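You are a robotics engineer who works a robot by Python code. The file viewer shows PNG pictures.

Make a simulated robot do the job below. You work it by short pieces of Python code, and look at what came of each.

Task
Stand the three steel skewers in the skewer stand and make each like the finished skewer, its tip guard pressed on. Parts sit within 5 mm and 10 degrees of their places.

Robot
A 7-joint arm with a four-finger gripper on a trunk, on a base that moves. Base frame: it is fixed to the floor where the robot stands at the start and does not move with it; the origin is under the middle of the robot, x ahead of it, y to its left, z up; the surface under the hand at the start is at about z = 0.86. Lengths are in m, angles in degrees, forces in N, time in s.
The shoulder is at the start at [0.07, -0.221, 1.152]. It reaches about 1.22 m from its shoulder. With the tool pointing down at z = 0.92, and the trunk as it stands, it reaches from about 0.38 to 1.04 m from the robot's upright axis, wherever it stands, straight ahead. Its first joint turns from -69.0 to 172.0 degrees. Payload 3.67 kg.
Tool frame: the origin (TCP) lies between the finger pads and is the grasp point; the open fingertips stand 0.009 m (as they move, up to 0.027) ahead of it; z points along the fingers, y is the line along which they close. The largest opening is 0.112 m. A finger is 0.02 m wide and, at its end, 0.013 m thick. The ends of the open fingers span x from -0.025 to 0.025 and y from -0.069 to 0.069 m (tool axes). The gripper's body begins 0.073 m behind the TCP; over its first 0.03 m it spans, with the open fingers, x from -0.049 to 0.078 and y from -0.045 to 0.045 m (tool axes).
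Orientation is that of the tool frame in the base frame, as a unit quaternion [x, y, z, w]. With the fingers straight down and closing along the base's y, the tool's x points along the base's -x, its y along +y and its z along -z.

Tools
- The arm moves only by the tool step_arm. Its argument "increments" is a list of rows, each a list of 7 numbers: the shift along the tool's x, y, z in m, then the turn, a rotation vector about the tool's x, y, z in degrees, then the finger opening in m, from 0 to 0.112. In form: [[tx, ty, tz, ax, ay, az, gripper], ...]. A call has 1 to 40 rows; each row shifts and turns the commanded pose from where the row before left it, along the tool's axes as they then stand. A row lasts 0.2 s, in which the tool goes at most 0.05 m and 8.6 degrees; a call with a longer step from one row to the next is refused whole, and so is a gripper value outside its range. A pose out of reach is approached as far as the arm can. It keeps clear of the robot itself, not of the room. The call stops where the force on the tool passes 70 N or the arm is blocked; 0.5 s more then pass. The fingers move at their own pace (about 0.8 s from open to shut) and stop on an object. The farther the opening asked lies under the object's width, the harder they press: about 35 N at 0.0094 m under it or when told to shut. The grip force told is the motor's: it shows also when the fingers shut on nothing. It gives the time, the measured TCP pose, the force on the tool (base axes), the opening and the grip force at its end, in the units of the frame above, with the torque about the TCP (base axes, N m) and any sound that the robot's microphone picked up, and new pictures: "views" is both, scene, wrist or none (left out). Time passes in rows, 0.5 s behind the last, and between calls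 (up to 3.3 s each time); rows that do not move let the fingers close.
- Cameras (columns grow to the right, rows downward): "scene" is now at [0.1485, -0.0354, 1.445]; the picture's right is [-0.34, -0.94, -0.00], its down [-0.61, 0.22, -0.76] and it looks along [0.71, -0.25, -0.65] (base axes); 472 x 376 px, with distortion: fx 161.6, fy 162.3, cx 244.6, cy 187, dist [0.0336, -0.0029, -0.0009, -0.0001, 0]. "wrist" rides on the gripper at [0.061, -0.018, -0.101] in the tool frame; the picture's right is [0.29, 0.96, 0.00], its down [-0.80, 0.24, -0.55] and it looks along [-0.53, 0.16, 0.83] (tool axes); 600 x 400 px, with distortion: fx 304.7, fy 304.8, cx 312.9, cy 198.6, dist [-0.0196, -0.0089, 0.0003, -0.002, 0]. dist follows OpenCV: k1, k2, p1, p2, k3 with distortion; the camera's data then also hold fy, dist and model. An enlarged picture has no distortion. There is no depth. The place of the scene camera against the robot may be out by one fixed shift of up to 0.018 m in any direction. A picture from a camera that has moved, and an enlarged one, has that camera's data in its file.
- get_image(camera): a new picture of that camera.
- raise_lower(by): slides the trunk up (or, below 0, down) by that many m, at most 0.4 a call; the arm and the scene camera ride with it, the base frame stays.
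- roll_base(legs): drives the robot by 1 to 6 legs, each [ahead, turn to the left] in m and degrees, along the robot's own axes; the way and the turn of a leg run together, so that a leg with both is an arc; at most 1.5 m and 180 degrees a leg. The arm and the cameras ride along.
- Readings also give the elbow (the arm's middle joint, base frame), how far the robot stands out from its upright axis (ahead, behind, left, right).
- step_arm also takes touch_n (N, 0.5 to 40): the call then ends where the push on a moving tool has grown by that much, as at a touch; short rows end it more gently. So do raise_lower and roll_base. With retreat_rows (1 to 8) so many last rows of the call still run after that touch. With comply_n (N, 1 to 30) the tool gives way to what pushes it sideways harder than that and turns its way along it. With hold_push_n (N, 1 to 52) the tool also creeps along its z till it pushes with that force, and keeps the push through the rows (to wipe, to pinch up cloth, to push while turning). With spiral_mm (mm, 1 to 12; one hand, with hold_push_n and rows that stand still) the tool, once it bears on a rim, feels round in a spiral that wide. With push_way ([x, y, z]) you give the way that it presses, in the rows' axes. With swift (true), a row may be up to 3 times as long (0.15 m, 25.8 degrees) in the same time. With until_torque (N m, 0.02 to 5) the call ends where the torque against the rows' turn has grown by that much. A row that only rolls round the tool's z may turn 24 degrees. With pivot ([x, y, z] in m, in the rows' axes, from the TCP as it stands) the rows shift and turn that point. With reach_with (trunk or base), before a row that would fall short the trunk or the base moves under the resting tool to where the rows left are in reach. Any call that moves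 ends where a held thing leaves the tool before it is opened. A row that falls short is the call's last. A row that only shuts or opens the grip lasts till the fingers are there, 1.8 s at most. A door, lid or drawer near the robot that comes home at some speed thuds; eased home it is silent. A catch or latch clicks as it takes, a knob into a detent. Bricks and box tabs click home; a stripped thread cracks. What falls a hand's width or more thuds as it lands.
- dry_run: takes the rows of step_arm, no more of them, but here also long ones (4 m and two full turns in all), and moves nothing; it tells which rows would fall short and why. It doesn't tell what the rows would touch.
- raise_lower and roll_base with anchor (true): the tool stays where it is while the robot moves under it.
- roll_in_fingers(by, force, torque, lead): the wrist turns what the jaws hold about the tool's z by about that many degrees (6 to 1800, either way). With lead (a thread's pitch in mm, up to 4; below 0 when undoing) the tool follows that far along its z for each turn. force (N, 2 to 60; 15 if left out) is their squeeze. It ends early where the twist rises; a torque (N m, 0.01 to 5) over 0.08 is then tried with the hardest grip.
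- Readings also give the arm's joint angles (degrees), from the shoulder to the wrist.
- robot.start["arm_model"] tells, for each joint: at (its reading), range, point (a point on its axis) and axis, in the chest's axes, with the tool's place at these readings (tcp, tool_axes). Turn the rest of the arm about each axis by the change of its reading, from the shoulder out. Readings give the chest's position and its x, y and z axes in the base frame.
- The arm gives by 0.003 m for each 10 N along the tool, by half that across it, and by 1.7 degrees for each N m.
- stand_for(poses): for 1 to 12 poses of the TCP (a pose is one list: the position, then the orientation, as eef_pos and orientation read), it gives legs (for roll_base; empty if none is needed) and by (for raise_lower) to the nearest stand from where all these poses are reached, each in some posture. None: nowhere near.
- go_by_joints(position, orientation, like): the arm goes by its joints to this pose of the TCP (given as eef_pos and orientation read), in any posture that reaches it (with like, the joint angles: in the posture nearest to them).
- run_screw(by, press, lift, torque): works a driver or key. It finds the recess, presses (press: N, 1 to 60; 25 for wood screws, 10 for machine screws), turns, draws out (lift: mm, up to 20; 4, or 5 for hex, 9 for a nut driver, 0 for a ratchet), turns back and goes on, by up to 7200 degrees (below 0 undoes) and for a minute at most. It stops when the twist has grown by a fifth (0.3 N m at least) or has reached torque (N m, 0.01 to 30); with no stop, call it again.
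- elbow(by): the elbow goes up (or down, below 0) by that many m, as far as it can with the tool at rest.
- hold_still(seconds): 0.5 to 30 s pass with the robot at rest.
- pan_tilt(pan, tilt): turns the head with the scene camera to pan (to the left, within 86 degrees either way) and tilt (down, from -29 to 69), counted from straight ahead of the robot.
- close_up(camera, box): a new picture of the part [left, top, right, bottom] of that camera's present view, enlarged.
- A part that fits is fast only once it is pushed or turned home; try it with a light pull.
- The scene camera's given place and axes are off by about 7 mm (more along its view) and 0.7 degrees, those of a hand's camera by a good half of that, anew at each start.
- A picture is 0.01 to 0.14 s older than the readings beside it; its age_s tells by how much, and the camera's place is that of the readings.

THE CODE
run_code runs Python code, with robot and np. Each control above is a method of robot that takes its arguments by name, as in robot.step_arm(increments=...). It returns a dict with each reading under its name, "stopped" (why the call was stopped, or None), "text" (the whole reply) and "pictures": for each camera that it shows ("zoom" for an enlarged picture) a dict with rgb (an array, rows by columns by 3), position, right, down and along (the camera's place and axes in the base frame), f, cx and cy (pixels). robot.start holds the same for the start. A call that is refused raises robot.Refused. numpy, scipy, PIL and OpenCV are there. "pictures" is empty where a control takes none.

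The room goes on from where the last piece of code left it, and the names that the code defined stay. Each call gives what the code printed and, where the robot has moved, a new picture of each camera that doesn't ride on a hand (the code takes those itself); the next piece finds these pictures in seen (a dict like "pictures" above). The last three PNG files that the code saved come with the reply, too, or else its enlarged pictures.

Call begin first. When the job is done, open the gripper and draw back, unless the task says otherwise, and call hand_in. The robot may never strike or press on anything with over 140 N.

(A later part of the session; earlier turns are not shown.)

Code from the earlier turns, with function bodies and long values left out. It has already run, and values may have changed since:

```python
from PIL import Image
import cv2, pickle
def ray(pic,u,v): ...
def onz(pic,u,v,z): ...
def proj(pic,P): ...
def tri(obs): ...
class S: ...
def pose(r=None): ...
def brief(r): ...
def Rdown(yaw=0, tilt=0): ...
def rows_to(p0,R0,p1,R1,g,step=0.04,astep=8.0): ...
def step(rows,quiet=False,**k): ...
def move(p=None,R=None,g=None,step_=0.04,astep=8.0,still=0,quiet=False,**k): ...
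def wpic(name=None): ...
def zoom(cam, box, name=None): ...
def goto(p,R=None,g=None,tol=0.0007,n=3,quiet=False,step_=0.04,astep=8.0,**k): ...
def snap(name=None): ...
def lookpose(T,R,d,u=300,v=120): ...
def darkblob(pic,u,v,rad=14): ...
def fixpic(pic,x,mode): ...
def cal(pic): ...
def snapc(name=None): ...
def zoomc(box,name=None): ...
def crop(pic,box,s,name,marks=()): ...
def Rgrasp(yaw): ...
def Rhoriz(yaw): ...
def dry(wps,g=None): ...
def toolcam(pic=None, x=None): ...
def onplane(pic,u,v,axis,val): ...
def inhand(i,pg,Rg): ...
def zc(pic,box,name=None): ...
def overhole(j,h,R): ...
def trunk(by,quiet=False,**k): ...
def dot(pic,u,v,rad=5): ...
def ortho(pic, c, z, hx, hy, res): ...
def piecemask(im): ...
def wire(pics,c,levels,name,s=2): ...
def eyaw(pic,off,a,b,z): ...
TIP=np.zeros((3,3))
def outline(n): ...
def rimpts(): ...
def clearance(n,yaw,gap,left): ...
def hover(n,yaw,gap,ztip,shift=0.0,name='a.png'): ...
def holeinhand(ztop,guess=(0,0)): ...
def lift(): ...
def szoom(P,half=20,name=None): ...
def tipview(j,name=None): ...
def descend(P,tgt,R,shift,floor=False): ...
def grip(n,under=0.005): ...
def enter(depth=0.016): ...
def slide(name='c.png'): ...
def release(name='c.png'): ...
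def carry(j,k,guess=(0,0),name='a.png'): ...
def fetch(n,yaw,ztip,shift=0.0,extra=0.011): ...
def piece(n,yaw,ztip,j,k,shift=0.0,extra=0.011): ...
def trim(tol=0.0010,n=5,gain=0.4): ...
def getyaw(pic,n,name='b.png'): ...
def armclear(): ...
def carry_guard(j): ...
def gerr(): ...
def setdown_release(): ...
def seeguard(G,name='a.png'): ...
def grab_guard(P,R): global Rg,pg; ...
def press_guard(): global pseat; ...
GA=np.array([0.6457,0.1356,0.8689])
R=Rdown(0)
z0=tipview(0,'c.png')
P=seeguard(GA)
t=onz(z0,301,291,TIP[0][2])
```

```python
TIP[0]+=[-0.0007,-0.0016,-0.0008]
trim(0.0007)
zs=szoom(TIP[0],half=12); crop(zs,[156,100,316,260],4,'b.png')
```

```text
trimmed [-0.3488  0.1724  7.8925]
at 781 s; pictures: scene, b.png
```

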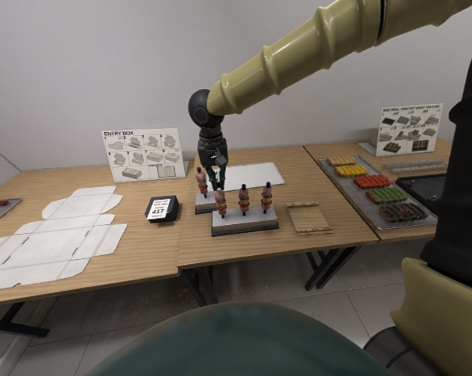

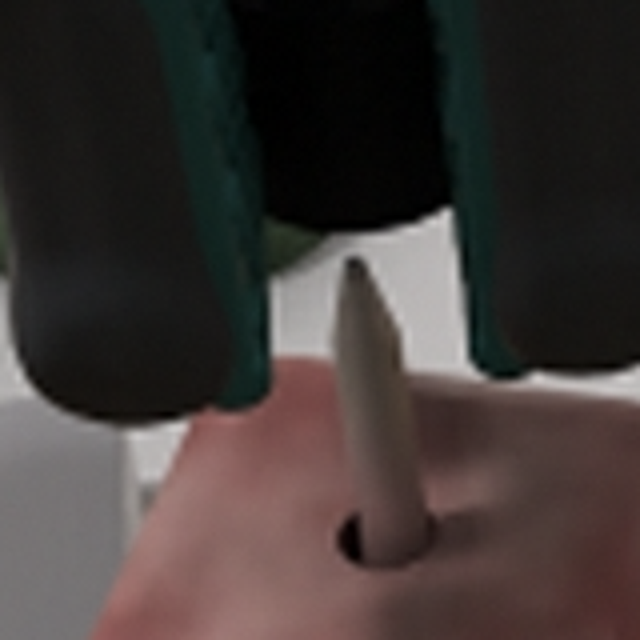

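```python
ok=press_guard(); print(ok)
```

```text
t 783.5 p [ 0.7494 -0.0011  1.0946] z [ 0.002  0.    -1.   ] y [-0.002  1.    -0.   ] F [-1.1, -0.1, 0.3] T [0.05, 0.07, -0.01] gap 0.0114 gf 35.0 STOP the force on the tool changed by as much as was asked; the commanded pose is now the measured one 
    ['heard: snap', 'stopped: the force on the tool changed by as much as was asked; the commanded pose is now the measured one']
[ -0.5112  -1.2653 -13.4088]
t 785.8 p [ 0.7494 -0.0014  1.0946] z [ 0.002  0.    -1.   ] y [0. 1. 0.] F [-0.1, -0.1, 1.5] T [0.06, 0.06, -0.02] gap 0.0114 gf 34.9 STOP stopped in row 9: the force on the tool changed by as much as was asked; the commanded pose now lies on the row's line, as far along as the tool got 
    ["joints allow a turn about the tool's z of: [150.0, -260.0]", "stopped in row 9: the force on the tool changed by as much as was asked; the commanded pose now lies on the row's line, as far along as the tool got"]
[ -0.5122  -1.5653 -13.4088]
t 787.8 p [ 0.7494 -0.0001  1.0991] z [ 0.002 -0.002 -1.   ] y [ 0.     1.    -0.002] F [0.2, 0.2, -0.4] T [0.01, 0.07, -0.03] gap 0.0114 gf 34.7 STOP None 
    ['mean force: [0.31, 0.13, -1.24]', "joints allow a turn about the tool's z of: [150.0, -260.0]"]
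[-0.5122 -0.3277 -8.9077]
True
at 788 s; pictures: scene, b.png, c.png
```

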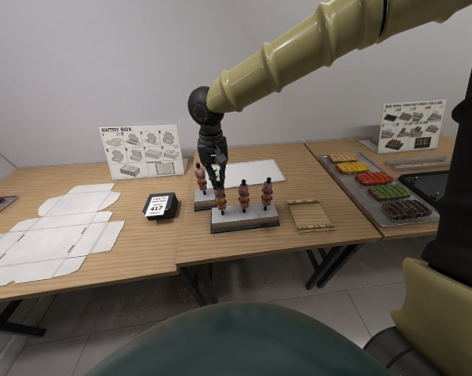

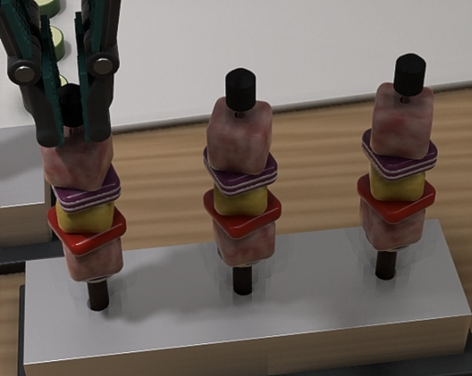

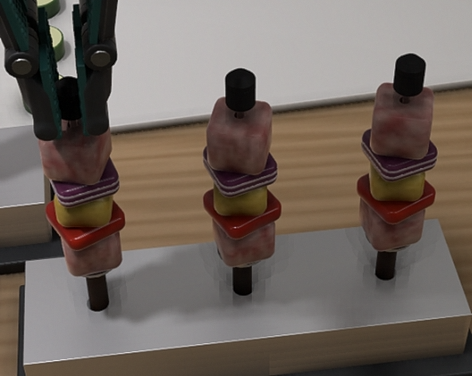

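```python
setdown_release()
move([0.72,-0.15,1.2],Rdown(0),g=0.112,quiet=True)
R=Rdown(45,45)
C=np.array([0.77,-0.07,1.01])
Pv=lookpose(C,R,0.36,u=305,v=120); print(Pv)
dry([([Pv[0],Pv[1],1.2],Rdown(45)),([Pv[0],Pv[1],1.2],R),(Pv,R)])
```

```text
t 789.6 p [0.7511 0.0015 1.0946] z [ 0.002 -0.002 -1.   ] y [ 0.     1.    -0.002] F [0.0, 0.6, 2.6] T [-0.02, 0.1, -0.04] gap 0.0114 gf 34.6 STOP None 
    ["joints allow a turn about the tool's z of: [150.0, -260.0]"]
[  1.1878   1.2723 -13.4077]
[ 0.6291 -0.2206  1.1399]
would fall short: row 6, 7 (row 6: joint 4 at its end (1 is at the shoulder); short by 0.001 m and 15.0 degrees; the last pose is in reach with the trunk moved by -0.15 m; with reach_with the robot looks for a place from which the rows are in reach)
at 795 s; pictures: scene, a.png
```

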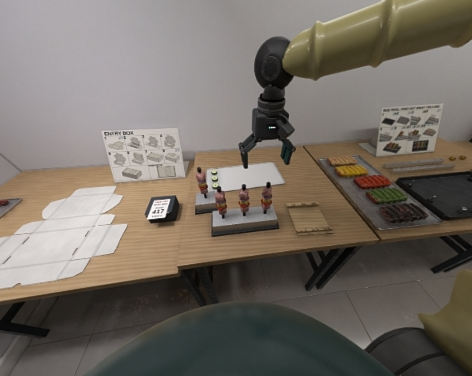

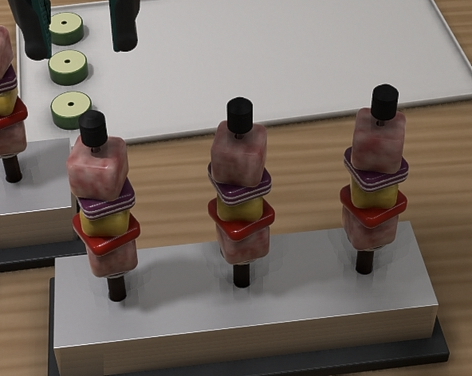

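```python
tiles=[];FV=[]
for c in [TIP[2],TIP[1],TIP[0],np.array([0.884,0.077,0])]:
    R=Rdown(0,15); Cc=np.array([c[0],c[1],1.01])
    goto([c[0]-0.07,c[1]+0.003,1.165],R,n=0,quiet=True)
    w=snapc(); u,v=proj(w,Cc)[0]; z=zc(w,[u-60,v-75,u+60,v+105]); FV.append(z); tiles.append(z['rgb'][:,200:400])
Image.fromarray(cv2.resize(np.hstack(tiles),None,fx=1.6,fy=1.6,interpolation=cv2.INTER_CUBIC)).save('a.png')
move([0.75,-0.1,1.25],Rdown(0),quiet=True)
move([0.72,-0.42,1.35],Rdown(0)); print(S.last['elbow'])
```

```text
t 805.4 p [ 0.7181 -0.4215  1.3538] z [ 0.004 -0.    -1.   ] y [0.004 1.    0.   ] F [-0.2, 0.7, 0.9] T [-0.01, -0.01, -0.03] gap 0.1122 gf 0.0 STOP None 
    ["joints allow a turn about the tool's z of: [130.0, -210.0]"]
[0.3562, -0.6805, 1.3977]
at 805 s; pictures: scene, a.png
```

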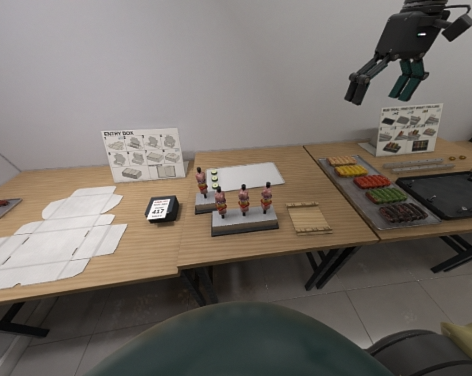

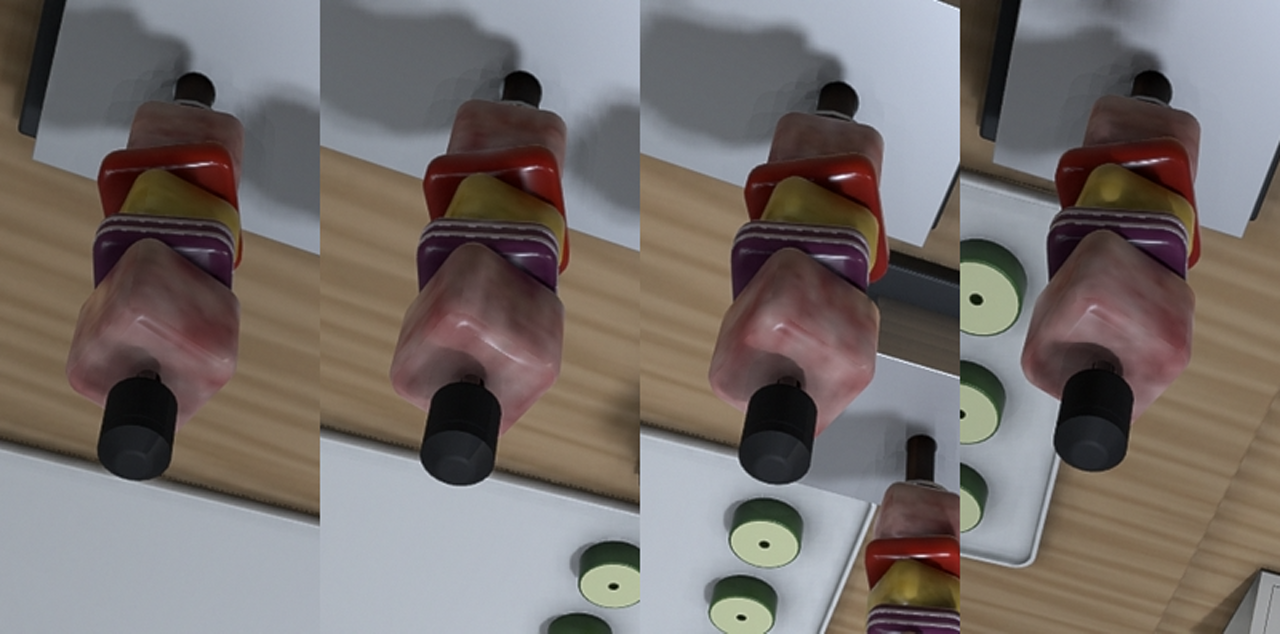

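```python
trunk(-0.22)
r=robot.pan_tilt(pan=-3,tilt=28); S.last=r
sp=robot.get_image(camera='scene')['pictures']['scene']
u,v=proj(sp,[0.76,-0.07,0.995])[0]
zf=zoom('scene',[u-58,v-46,u+58,v+46]); crop(zf,[0,0,472,376],2,'a.png')
tiles=[];ZF=[]
for c in [np.array([0.884,0.077,0]),TIP[0],TIP[1],TIP[2]]:
    u,v=proj(sp,[c[0],c[1],0.995])[0]; u-=3
    z=zoom('scene',[u-42,v-34,u+42,v+34]); ZF.append(z); tiles.append(z['rgb'][:,156:316])
Image.fromarray(cv2.resize(np.hstack(tiles),None,fx=2,fy=2,interpolation=cv2.INTER_CUBIC)).save('b.png')
```

```text
t 808.5 p [ 0.7192 -0.421   1.1343] z [ 0.002 -0.    -1.   ] y [0.002 1.    0.   ] F [0.6, 1.2, 0.6] T [0.02, -0.01, 0.02] gap 0.1122 gf 0.0 STOP None
at 810 s; pictures: scene, a.png, b.png
```

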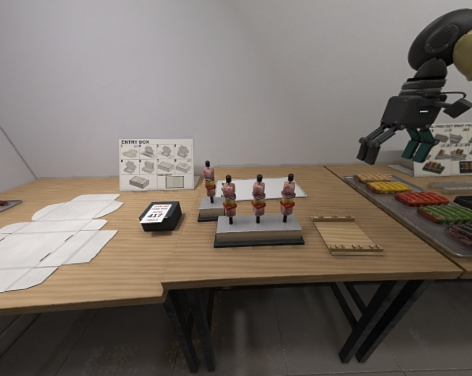

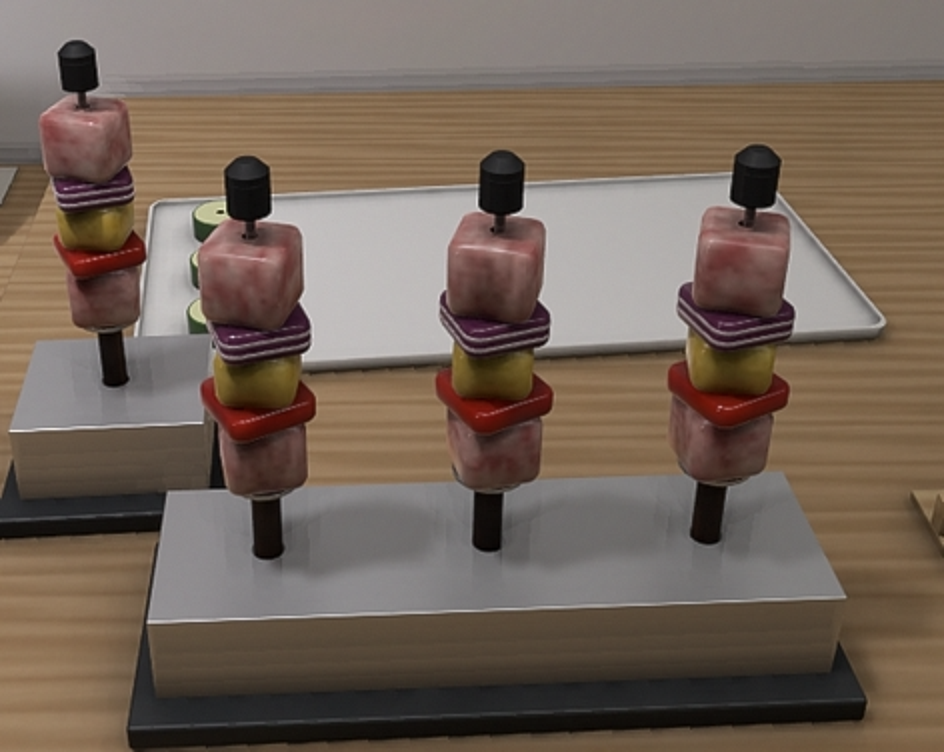

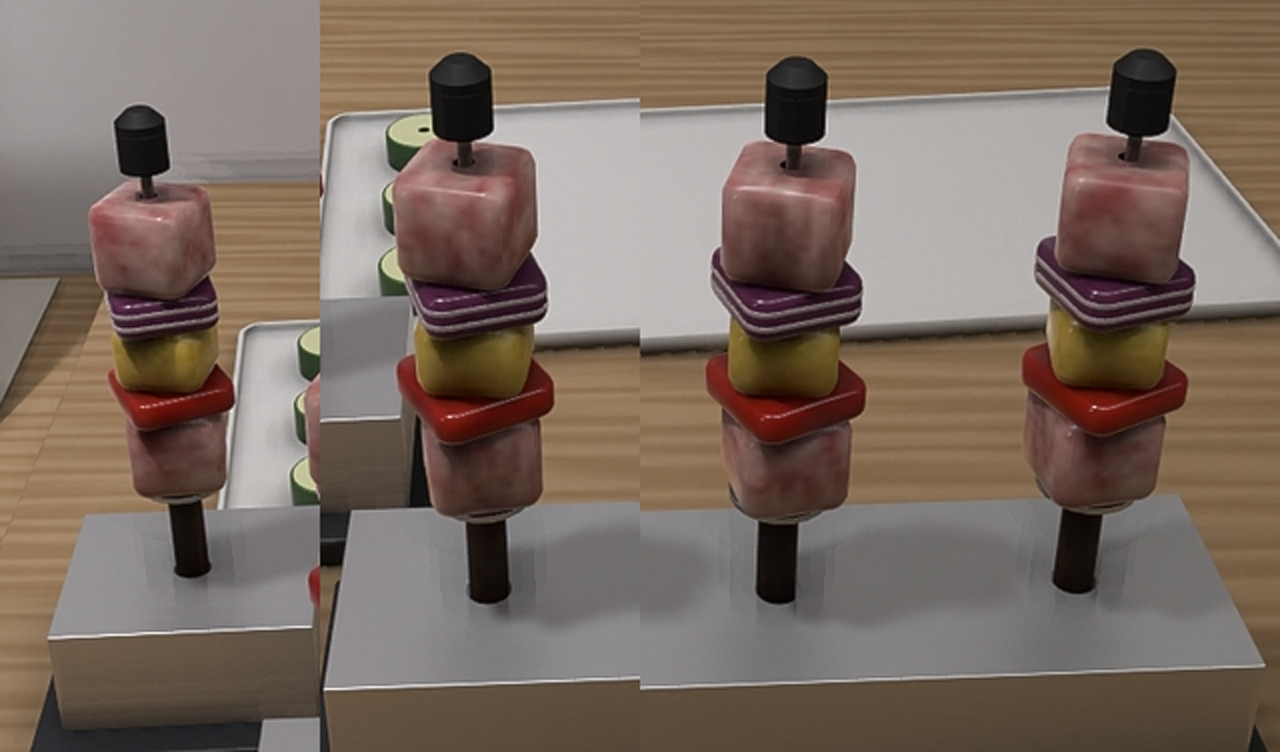

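```python
px=[[(192,568),(147,194),(139,110)],[(489,591),(463,161),(460,60)],[(776,592),(792,166),(796,63)],[(1074,583),(1130,156),(1143,55)]]
for i,(z,pp) in enumerate(zip(ZF,px)):
    q=[((u-320*i)/2+156,v/2) for u,v in pp]
    B=onz(z,*q[0],0.912); hs=[]
    for u,v in q[1:]:
        o,w=ray(z,u,v); t=np.dot(B[:2]-o[:2],w[:2])/np.dot(w[:2],w[:2]); P=o+t*w; hs.append(round((P[2]-0.912)*1000,1))
    print(['model','left','middle','right'][i],'meat top / guard top above stand, mm:',hs,'side offset',((P-B)[:2]*1000).round(1))
trunk(0.2)
r=robot.hold_still(seconds=3); S.last=r; brief(r)
r=robot.pan_tilt(pan=-8,tilt=40); S.last=r
zoom('scene',[170,135,350,270],'a.png');
```

```text
model meat top / guard top above stand, mm: [np.float64(143.5), np.float64(171.7)] side offset [-0.1  0.4]
left meat top / guard top above stand, mm: [np.float64(143.7), np.float64(172.3)] side offset [-0.   0.4]
middle meat top / guard top above stand, mm: [np.float64(143.1), np.float64(172.6)] side offset [0.2 1.4]
right meat top / guard top above stand, mm: [np.float64(143.8), np.float64(172.8)] side offset [0.8 2. ]
t 812.6 p [ 0.7195 -0.4233  1.3328] z [ 0.002 -0.    -1.   ] y [0.004 1.    0.   ] F [-0.4, -0.4, 0.2] T [0.0, -0.01, 0.0] gap 0.1122 gf 0.1 STOP None 
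t 815.6 p [ 0.7184 -0.4227  1.3338] z [ 0.004 -0.    -1.   ] y [0.002 1.    0.   ] F [0.6, -0.2, 0.0] T [0.0, -0.01, -0.02] gap 0.1122 gf 0.1 STOP None 
    ['mean force: [0.04, -0.11, -0.13]']
at 817 s; pictures: scene, a.png
```

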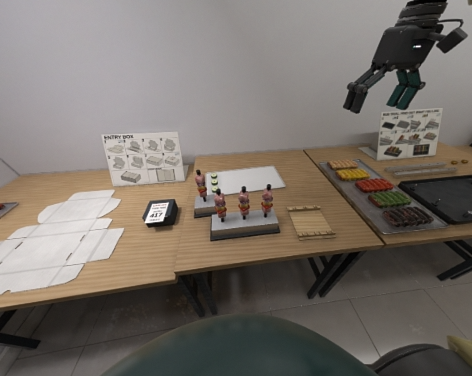

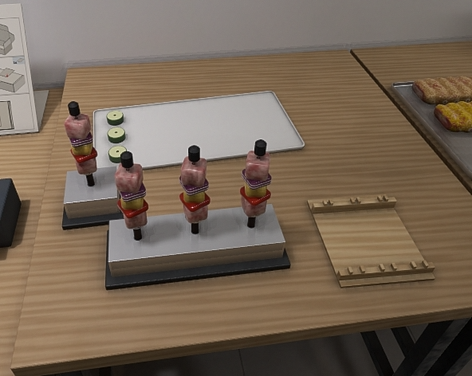

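Request:
hand_in()

```text
Handed in.
```

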